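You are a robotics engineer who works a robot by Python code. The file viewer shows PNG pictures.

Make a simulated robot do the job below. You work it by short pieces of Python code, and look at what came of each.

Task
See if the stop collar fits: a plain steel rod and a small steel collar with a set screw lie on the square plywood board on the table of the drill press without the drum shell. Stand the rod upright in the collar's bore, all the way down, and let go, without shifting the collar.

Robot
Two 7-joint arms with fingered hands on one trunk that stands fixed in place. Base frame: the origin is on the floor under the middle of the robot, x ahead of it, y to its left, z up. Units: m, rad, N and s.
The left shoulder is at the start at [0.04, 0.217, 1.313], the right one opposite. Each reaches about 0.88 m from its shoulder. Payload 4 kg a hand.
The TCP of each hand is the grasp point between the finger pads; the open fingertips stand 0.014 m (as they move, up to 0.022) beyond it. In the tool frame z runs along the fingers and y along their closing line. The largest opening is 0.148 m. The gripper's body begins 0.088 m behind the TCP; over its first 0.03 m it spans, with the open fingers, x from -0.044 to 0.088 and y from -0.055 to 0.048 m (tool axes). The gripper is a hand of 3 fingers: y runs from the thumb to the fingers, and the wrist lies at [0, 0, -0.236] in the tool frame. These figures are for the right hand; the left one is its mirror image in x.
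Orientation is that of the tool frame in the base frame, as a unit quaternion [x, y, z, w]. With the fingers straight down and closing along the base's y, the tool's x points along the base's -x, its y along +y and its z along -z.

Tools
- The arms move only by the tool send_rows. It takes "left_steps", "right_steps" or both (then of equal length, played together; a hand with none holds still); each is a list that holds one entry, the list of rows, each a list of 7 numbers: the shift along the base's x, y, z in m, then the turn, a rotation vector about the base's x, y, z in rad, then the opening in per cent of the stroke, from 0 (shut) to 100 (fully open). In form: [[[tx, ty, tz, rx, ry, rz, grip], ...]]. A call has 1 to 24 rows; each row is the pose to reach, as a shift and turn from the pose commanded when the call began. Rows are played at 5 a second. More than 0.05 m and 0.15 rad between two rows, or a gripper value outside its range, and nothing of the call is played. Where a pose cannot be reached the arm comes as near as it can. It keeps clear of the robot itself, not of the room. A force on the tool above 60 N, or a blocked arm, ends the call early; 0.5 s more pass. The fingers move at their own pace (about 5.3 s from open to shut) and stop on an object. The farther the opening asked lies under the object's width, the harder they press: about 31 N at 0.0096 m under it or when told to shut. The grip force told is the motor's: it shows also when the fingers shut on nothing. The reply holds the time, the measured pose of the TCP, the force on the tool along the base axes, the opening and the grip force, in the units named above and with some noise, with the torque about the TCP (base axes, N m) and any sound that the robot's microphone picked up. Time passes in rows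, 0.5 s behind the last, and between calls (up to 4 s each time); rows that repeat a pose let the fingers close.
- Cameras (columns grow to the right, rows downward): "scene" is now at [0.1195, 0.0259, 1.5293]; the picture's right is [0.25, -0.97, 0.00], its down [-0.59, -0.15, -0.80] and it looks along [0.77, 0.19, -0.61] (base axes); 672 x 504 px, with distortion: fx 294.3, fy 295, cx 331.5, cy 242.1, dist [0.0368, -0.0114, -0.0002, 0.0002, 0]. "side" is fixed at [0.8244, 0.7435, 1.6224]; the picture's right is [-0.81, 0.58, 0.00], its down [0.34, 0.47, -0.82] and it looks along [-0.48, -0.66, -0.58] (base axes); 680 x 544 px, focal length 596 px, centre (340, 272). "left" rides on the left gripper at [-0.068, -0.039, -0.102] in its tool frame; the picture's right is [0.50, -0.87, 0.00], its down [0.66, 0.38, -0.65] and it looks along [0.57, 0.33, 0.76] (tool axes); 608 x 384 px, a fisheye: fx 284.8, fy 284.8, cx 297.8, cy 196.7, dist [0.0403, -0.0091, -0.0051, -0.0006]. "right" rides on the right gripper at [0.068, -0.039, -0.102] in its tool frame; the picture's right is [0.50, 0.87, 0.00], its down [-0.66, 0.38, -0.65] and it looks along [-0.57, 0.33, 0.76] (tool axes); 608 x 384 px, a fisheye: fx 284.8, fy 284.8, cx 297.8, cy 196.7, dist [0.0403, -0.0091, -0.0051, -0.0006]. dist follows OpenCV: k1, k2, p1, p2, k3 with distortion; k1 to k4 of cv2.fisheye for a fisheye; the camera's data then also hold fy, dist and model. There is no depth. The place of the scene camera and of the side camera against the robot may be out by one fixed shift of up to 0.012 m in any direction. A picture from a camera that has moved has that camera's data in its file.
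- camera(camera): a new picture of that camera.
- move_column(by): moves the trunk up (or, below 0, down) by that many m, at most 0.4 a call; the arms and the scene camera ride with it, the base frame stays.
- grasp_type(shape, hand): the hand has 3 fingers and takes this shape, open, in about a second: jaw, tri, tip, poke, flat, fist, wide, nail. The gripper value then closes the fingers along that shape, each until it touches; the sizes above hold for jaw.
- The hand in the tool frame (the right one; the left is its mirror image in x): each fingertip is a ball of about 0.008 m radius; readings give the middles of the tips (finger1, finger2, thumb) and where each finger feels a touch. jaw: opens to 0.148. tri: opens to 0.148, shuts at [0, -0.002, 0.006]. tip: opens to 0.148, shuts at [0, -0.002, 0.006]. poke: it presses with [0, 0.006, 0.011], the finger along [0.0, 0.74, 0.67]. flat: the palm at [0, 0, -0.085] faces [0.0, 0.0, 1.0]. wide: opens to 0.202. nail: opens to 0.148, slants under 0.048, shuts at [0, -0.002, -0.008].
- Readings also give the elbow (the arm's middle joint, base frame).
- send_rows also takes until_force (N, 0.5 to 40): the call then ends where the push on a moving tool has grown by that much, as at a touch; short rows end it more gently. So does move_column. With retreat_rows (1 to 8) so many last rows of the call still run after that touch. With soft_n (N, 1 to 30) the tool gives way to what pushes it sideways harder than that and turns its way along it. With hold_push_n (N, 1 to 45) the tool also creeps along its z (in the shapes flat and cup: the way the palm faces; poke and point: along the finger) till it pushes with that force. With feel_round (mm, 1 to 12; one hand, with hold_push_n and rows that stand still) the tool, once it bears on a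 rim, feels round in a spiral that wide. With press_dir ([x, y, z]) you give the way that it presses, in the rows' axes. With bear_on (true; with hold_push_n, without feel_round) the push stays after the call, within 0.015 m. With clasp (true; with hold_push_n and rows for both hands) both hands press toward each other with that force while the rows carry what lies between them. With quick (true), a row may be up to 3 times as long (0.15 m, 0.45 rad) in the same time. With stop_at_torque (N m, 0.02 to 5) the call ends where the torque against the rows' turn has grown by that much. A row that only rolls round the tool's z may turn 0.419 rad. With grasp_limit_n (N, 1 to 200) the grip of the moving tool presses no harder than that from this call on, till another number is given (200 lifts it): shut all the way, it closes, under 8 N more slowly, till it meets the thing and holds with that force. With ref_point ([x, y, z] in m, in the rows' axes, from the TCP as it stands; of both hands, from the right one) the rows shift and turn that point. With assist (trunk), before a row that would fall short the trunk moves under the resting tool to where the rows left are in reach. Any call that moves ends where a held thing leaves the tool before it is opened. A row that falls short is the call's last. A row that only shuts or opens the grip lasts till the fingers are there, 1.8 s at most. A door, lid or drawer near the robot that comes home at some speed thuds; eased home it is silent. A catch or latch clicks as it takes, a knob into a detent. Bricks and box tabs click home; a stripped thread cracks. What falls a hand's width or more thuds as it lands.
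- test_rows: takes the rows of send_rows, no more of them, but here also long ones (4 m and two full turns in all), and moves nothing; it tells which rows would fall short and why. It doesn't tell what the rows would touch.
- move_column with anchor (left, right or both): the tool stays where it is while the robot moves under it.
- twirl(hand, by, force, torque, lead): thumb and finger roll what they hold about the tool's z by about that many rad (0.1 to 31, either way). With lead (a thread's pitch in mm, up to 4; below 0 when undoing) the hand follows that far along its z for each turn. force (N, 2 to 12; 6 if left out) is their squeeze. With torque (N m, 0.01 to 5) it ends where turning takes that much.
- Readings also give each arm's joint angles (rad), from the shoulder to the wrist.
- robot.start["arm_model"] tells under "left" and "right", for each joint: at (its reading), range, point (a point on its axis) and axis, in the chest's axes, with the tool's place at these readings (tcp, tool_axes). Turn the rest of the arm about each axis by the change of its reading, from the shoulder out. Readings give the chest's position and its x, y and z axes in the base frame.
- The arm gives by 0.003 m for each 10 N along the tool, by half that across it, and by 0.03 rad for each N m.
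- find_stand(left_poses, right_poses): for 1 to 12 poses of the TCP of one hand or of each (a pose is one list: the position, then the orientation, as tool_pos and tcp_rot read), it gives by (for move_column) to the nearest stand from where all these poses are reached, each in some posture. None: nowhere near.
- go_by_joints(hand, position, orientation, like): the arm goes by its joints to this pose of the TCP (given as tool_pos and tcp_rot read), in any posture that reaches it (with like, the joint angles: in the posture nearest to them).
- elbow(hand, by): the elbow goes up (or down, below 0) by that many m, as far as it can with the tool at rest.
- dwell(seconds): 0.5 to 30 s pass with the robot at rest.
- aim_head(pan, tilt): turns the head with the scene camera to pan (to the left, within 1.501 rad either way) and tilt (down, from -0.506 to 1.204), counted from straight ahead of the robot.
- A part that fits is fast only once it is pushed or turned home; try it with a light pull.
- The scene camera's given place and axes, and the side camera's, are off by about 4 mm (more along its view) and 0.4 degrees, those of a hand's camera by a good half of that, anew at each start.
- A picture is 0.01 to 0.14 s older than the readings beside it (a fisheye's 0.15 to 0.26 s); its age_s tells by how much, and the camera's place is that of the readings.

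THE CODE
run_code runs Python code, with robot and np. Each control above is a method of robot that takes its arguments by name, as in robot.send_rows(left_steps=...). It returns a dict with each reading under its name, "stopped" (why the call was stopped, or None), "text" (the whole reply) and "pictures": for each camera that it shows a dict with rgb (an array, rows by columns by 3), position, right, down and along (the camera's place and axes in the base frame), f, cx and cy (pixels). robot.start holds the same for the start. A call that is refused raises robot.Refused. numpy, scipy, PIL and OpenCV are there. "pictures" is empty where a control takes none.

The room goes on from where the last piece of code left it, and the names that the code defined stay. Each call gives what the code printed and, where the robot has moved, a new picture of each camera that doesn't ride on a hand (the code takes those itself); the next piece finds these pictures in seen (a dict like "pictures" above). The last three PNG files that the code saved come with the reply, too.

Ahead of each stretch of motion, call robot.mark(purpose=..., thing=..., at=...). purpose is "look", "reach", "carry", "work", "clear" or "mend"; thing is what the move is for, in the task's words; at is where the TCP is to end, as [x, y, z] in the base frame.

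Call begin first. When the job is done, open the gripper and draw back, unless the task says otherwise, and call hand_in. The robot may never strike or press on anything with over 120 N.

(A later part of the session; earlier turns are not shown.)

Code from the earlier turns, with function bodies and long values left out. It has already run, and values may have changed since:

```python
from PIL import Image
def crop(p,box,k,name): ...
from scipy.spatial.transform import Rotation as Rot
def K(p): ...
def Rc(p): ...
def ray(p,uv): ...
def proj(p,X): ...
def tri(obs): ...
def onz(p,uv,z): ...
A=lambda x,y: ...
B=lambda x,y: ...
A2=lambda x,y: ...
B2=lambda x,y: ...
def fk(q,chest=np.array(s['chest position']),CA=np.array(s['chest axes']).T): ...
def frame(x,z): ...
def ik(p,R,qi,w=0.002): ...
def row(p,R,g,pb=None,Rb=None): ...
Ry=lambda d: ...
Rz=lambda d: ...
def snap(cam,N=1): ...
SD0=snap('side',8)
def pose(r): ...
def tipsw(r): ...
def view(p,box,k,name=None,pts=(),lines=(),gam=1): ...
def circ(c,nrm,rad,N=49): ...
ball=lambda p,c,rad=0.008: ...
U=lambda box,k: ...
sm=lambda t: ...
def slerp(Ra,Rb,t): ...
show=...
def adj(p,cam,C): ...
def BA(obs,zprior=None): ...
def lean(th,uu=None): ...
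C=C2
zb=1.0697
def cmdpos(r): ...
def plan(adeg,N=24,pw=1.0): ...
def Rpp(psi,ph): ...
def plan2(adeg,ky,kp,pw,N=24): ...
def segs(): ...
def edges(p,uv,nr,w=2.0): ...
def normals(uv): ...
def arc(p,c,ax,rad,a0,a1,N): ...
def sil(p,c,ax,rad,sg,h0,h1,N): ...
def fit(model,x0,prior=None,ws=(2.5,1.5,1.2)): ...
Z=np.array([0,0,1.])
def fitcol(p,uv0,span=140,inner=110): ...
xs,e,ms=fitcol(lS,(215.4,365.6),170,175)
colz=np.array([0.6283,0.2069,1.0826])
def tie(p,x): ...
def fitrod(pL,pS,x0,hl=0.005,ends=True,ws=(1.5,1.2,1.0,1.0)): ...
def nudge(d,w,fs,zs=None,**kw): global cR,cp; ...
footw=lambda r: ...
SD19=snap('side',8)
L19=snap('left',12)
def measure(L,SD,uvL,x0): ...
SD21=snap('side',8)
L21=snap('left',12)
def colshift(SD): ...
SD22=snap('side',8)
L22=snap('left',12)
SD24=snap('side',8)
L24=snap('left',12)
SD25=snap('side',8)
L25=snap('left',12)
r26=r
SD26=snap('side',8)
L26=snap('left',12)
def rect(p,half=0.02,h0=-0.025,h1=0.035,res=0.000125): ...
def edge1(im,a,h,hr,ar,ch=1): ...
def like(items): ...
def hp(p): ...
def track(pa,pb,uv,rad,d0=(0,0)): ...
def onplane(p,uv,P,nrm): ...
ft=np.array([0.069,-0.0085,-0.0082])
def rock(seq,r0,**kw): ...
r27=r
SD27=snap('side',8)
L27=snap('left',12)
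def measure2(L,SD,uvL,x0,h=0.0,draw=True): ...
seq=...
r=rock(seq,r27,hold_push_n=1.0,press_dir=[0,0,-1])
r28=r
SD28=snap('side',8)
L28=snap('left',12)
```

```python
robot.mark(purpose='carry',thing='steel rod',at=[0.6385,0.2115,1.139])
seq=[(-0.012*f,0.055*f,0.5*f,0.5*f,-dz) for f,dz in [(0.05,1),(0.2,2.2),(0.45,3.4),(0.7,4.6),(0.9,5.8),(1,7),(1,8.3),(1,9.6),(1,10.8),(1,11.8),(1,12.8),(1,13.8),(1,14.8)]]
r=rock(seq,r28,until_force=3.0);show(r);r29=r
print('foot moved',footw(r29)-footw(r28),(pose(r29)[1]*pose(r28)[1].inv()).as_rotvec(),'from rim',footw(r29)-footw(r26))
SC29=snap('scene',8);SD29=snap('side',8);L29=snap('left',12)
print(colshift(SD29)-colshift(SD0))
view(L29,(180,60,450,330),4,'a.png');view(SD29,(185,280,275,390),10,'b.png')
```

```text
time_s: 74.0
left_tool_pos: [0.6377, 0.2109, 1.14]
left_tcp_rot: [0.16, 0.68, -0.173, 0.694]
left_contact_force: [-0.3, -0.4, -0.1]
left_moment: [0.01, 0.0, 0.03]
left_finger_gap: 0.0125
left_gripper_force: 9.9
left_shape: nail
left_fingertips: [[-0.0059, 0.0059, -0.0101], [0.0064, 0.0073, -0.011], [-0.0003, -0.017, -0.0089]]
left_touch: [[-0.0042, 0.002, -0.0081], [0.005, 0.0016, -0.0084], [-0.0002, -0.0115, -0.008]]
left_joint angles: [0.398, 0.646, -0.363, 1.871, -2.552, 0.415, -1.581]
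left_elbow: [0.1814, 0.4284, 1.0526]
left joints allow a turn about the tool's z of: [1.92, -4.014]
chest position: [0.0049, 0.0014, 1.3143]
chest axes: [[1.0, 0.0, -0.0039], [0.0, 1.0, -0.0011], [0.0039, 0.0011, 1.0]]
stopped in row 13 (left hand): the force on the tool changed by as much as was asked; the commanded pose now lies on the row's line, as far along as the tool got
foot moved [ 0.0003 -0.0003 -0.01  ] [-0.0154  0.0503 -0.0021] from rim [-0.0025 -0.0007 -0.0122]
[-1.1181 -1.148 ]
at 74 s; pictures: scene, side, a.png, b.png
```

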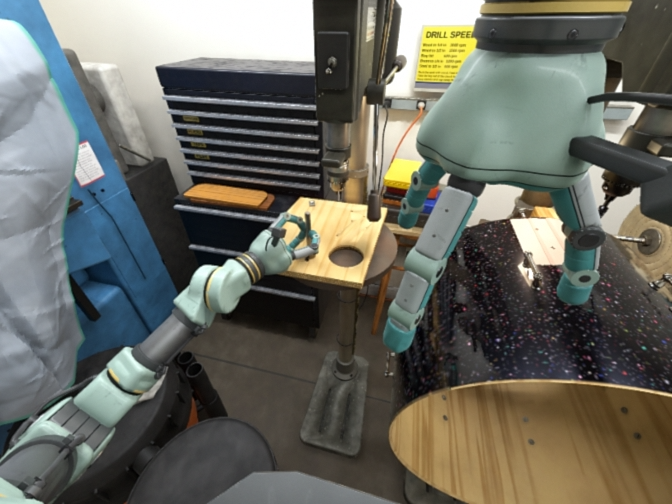

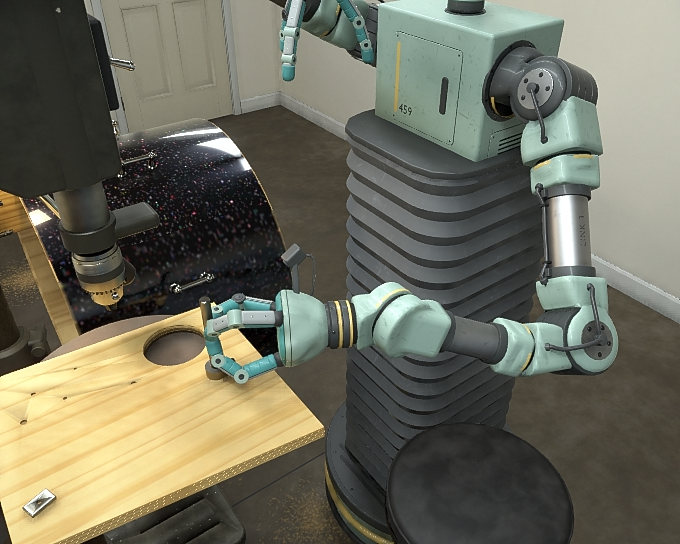

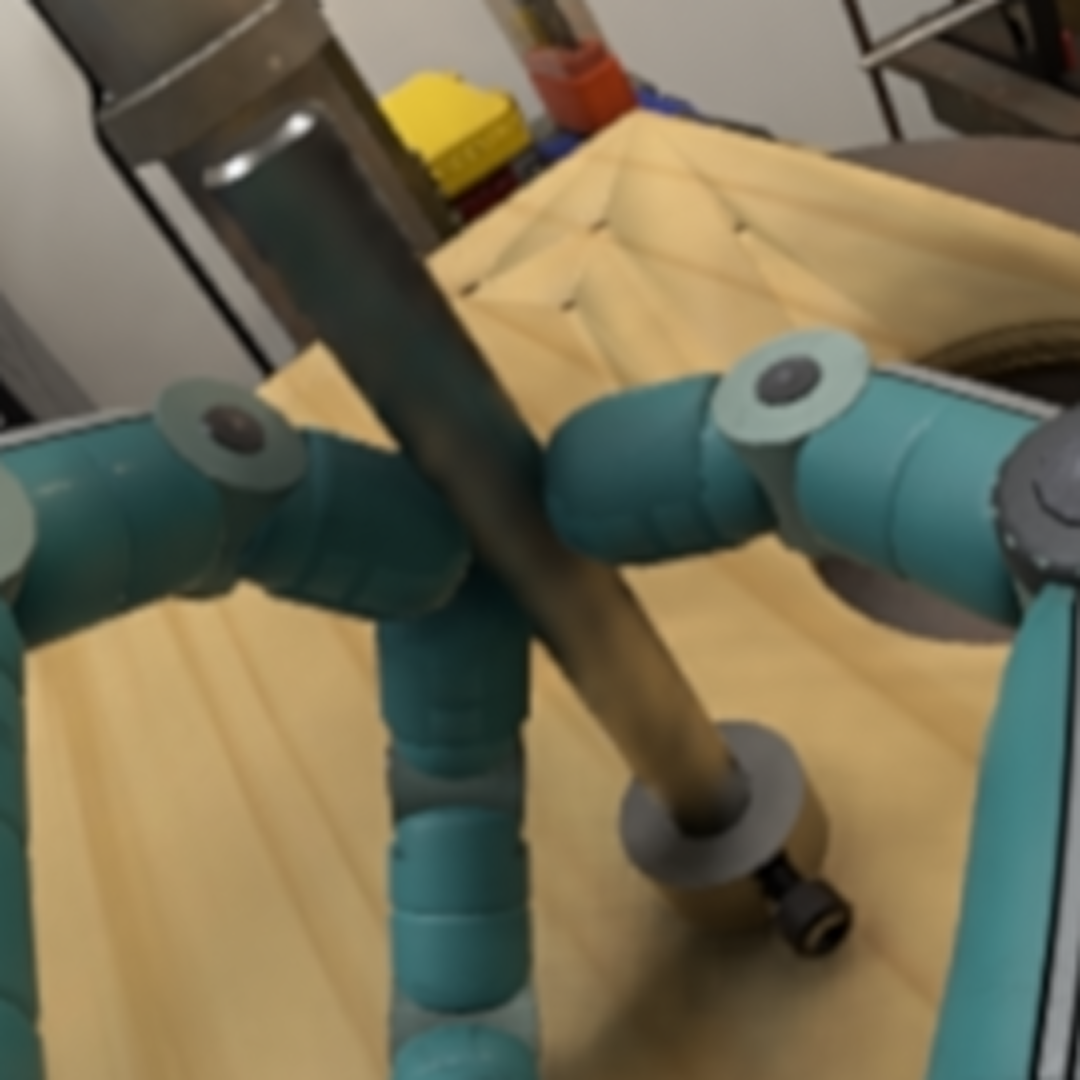

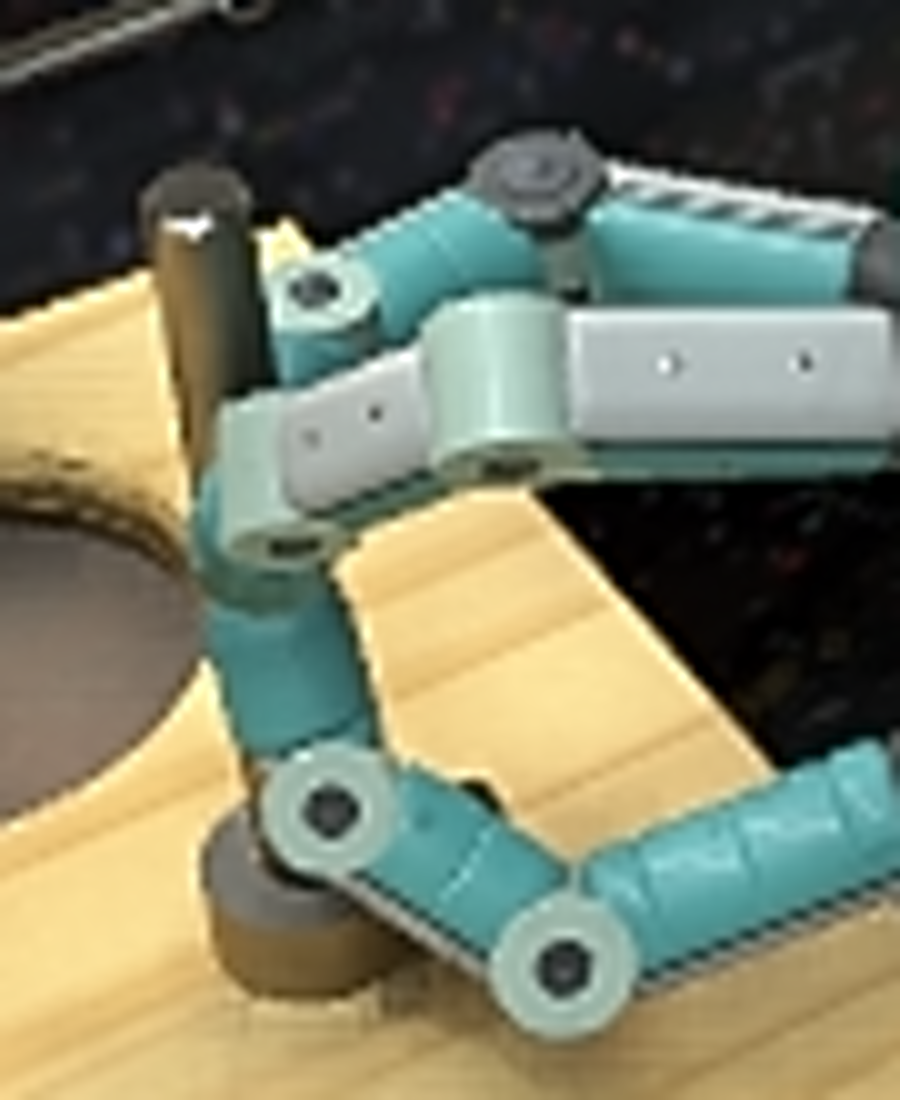

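```python
p29,R29=pose(r29);zt=R29.apply([0,0,1]);zt[2]=0;zt/=np.linalg.norm(zt);pend=p29-0.125*zt+[0,0,0.05]
robot.mark(purpose='clear',thing='steel rod',at=pend.tolist())
r=robot.send_rows(left_steps=[[[0,0,0,0,0,0,g] for g in (11,14.5,18,21.5,25)]]);show(r);r30=r
SC30=snap('scene',8);SD30=snap('side',8);L30=snap('left',8)
print(colshift(SD30)-colshift(SD0))
view(L30,(150,60,450,330),4,'a.png');view(SD30,(185,280,275,395),10,'b.png')
```

```text
time_s: 76.1
left_tool_pos: [0.6376, 0.2109, 1.1403]
left_tcp_rot: [0.159, 0.68, -0.172, 0.695]
left_contact_force: [-0.5, -0.5, 0.0]
left_mean force: [-0.09, -0.24, -0.04]
left_moment: [0.01, 0.05, -0.02]
left_finger_gap: 0.0365
left_gripper_force: 0.1
left_shape: nail
left_fingertips: [[-0.0237, 0.0132, -0.0072], [0.0227, 0.0124, -0.008], [-0.0002, -0.0269, -0.0081]]
left_joint angles: [0.398, 0.646, -0.363, 1.871, -2.552, 0.415, -1.581]
left_elbow: [0.1806, 0.4266, 1.0513]
left joints allow a turn about the tool's z of: [1.92, -4.014]
chest position: [0.0049, 0.0014, 1.3143]
chest axes: [[1.0, 0.0, -0.0039], [0.0, 1.0, -0.0011], [0.0039, 0.0011, 1.0]]
[-0.6525 -0.4961]
at 76 s; pictures: scene, side, a.png, b.png
```

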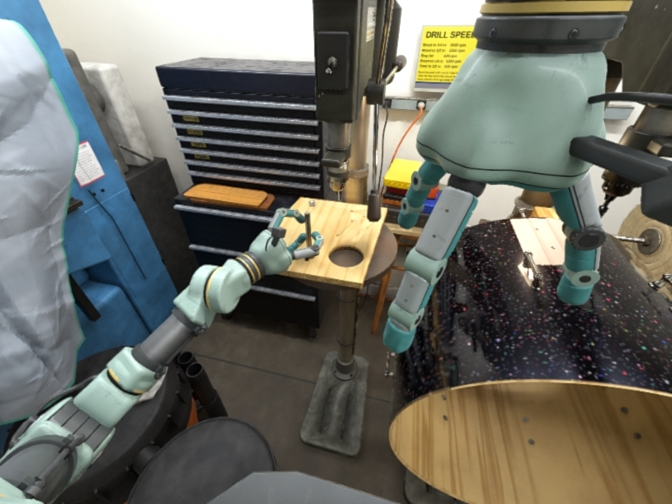

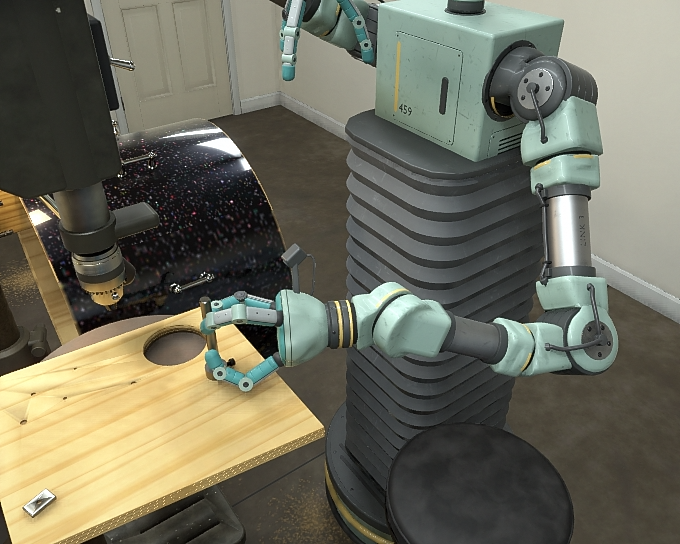

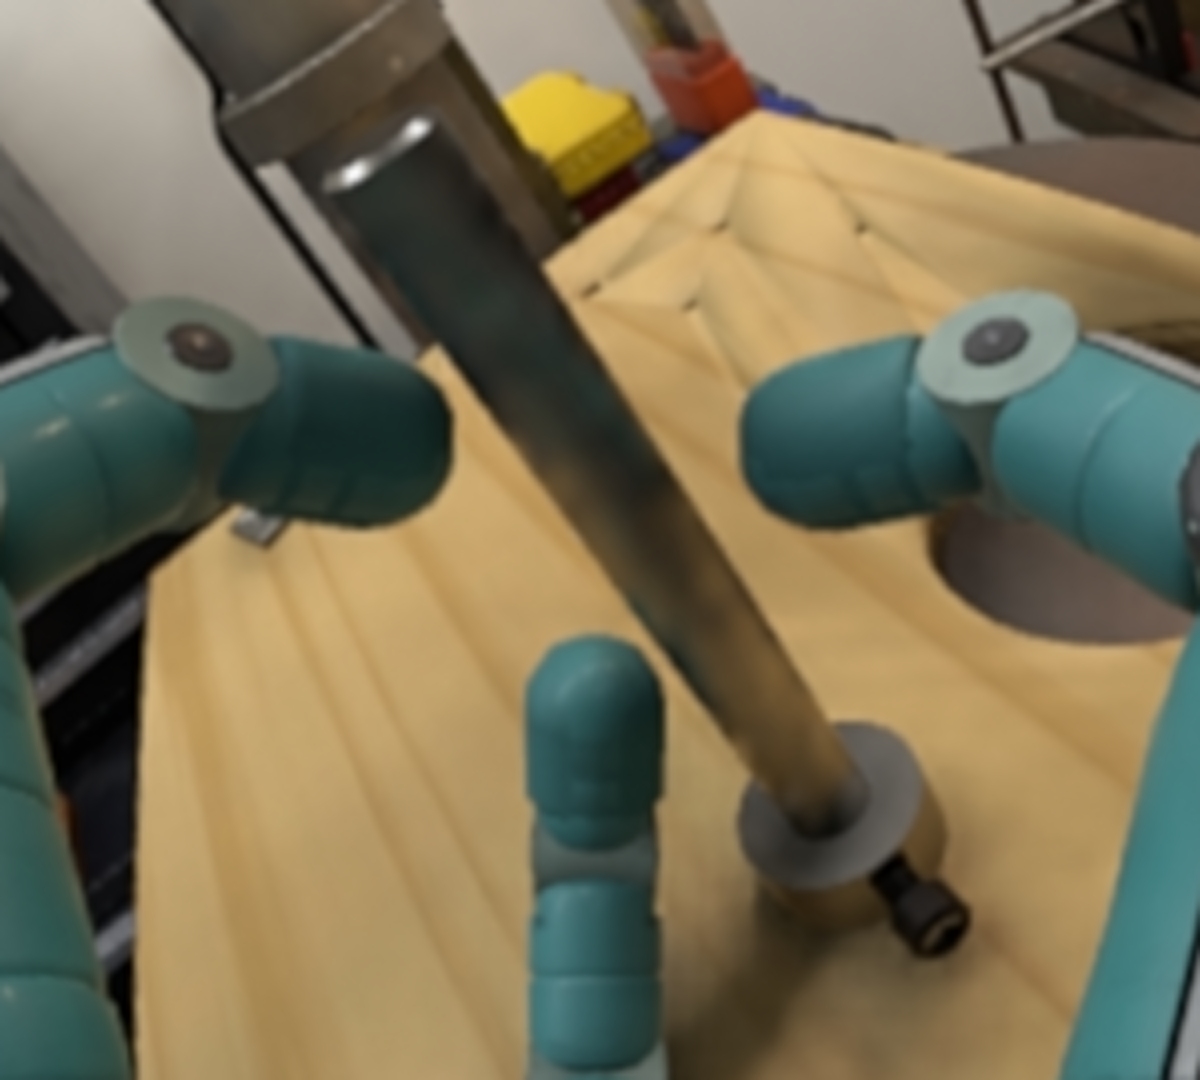

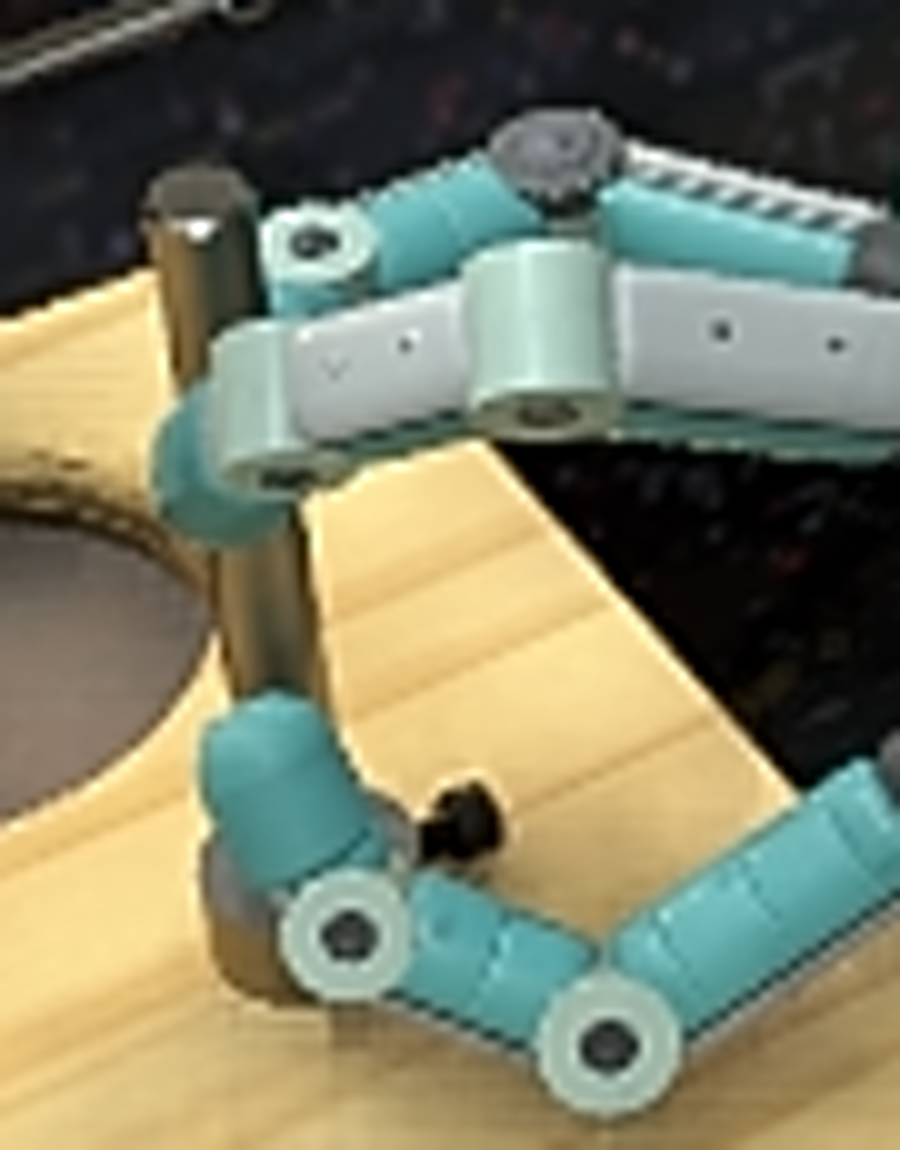

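```python
yt=np.cross(Z,zt);N=16;rows=[]
for i in range(1,N+1):
    t=sm(i/N);d=-0.125*t*zt+np.array([0,0,0.05*(1-(1-t)**1.8)])+0.0015*min(1,i/2)*yt
    g=min(31,25+3*i) if i<=5 else min(100,31+69*(i-5)/(N-5))
    rows.append([*map(float,d),0,0,0,float(g)])
tr=robot.test_rows(left_steps=[rows]);print(tr['text'])
if 'fall short' not in tr['text']:
    r=robot.send_rows(left_steps=[rows]);show(r);r31=r
    SC31=snap('scene',8);SD31=snap('side',8);L31=snap('left',8)
    cs=colshift(SD31)-colshift(SD0);print('collar shift mm',cs)
    pS=tie(adj(SD31,'side',C),xs);c=colz+np.r_[cs/1000,0];c[2]=zb
    view(pS,(180,285,260,390),10,'a.png',lines=[circ(c+[0,0,.12],Z,.006)]+[sil(pS,c,Z,.006,sg,.02,.12,5) for sg in (1,-1)])
    view(L31,(0,0,608,384),2,'b.png')
    Image.fromarray(np.hstack([view(SD0,(0,280,340,544),2),view(SD31,(0,280,340,544),2)])).save('c.png')
```

```text
every row is in reach
left fingertips at the last pose, as now bent (base frame): [[0.526, 0.286, 1.212], [0.526, 0.285, 1.166], [0.508, 0.25, 1.189]]
time_s: 79.8
left_tool_pos: [0.5276, 0.2701, 1.1885]
left_tcp_rot: [0.16, 0.68, -0.173, 0.695]
left_contact_force: [1.6, -0.2, -0.6]
left_moment: [0.02, 0.01, -0.01]
left_finger_gap: 0.1478
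left_gripper_force: 0.2
left_shape: nail
left_fingertips: [[-0.0709, 0.0413, 0.0068], [0.0719, 0.0416, 0.0058], [-0.0004, -0.0827, 0.0058]]
left_joint angles: [0.054, 0.871, -0.033, 2.244, -2.513, 0.489, -1.457]
left_elbow: [0.0836, 0.4921, 1.0822]
left joints allow a turn about the tool's z of: [1.92, -6.109]
chest position: [0.0047, 0.0018, 1.3149]
chest axes: [[1.0, 0.0, -0.0034], [0.0, 1.0, -0.0014], [0.0034, 0.0014, 1.0]]
collar shift mm [-0.6442 -0.7075]
at 80 s; pictures: scene, side, a.png, b.png, c.png
```

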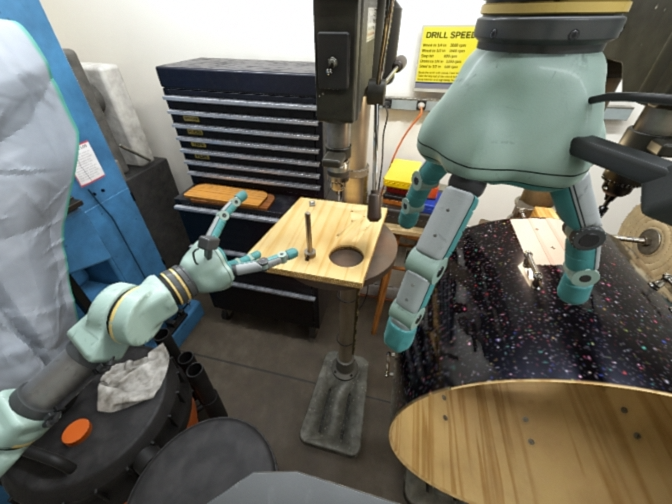

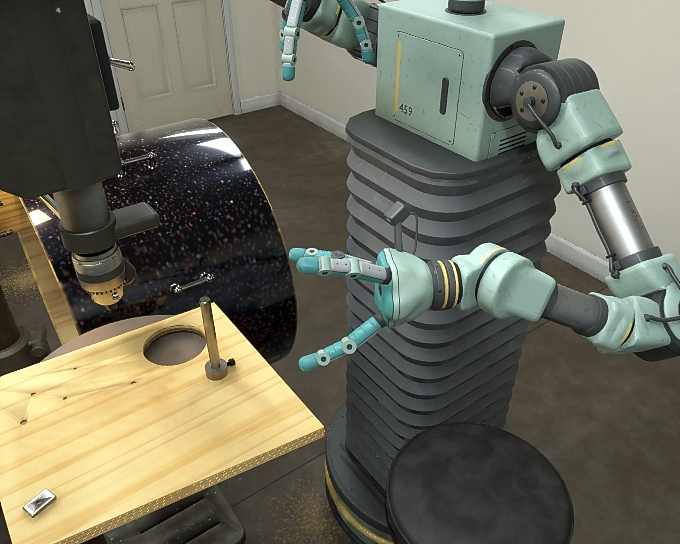

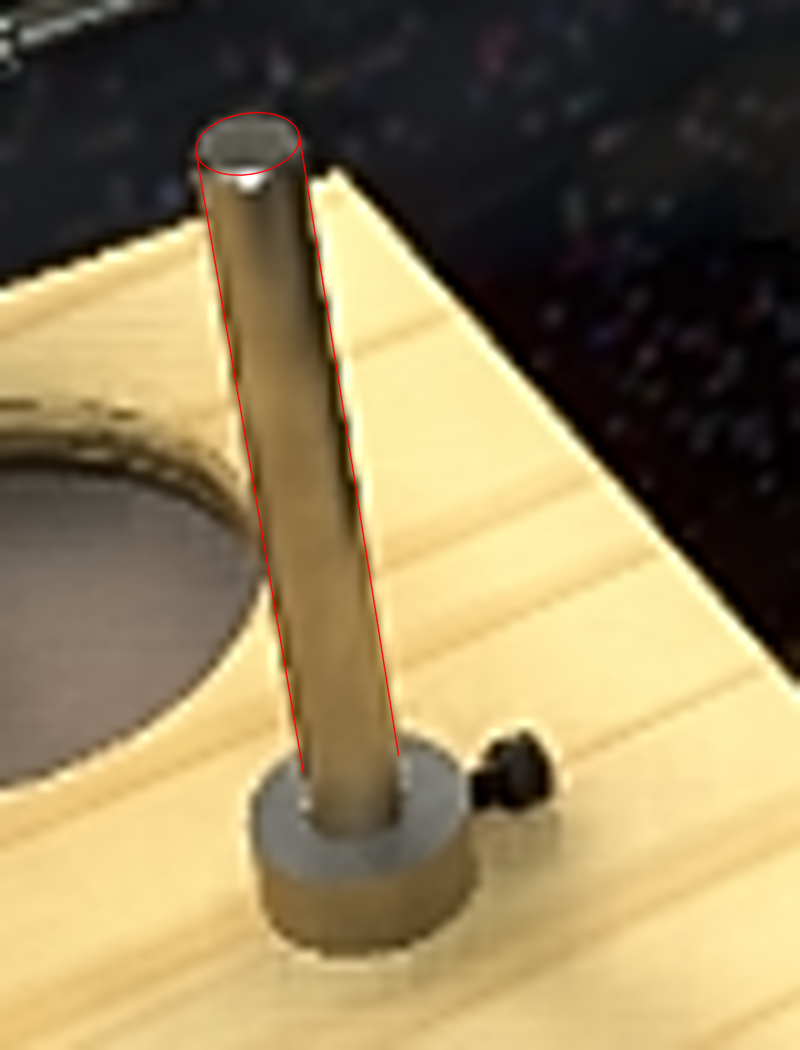

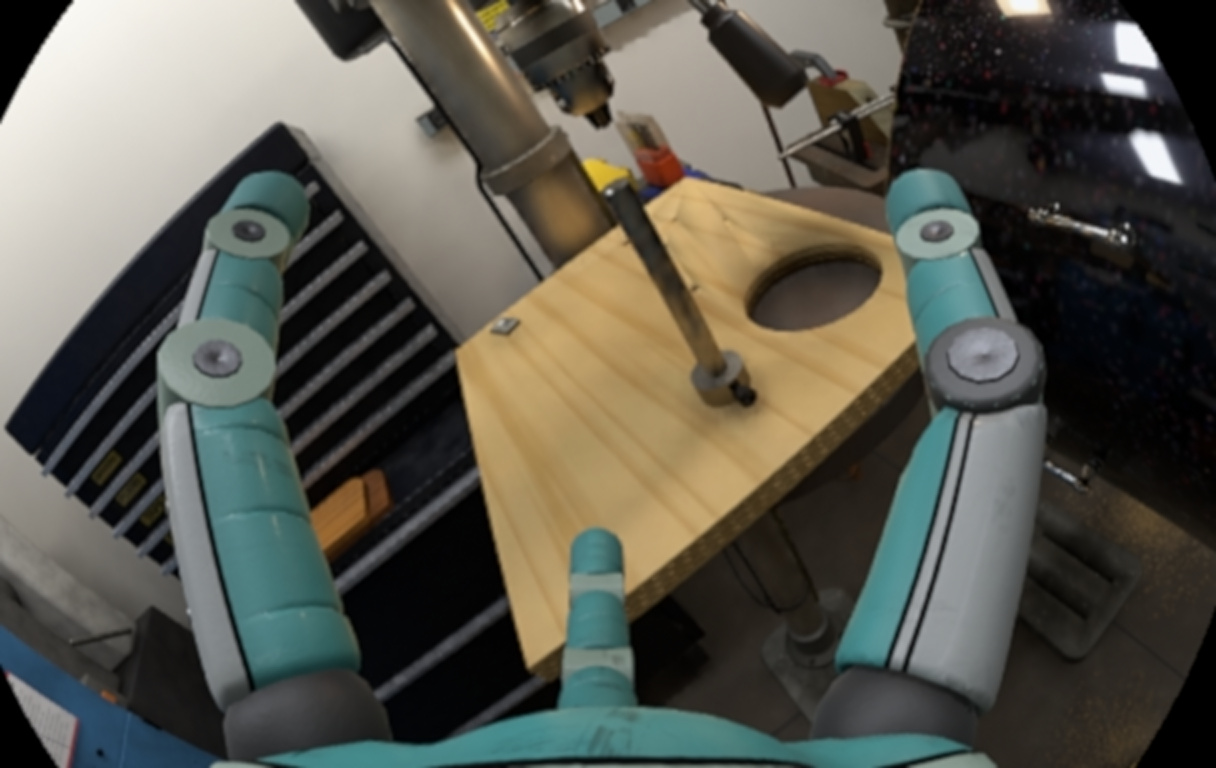

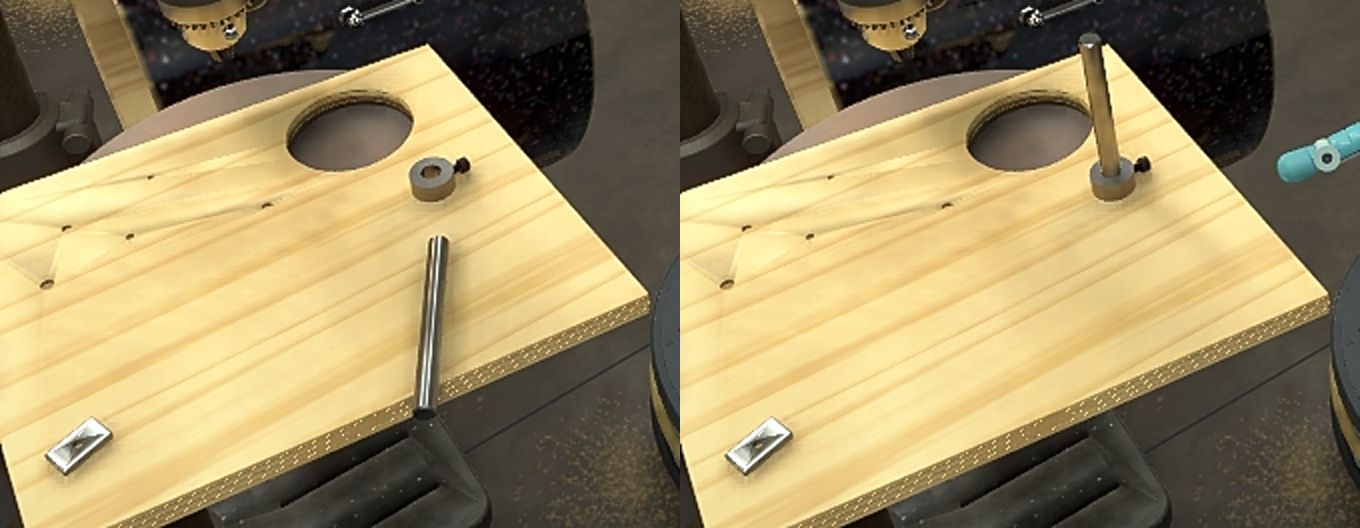

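Request:
hand_in()

```text
Handed in.
```

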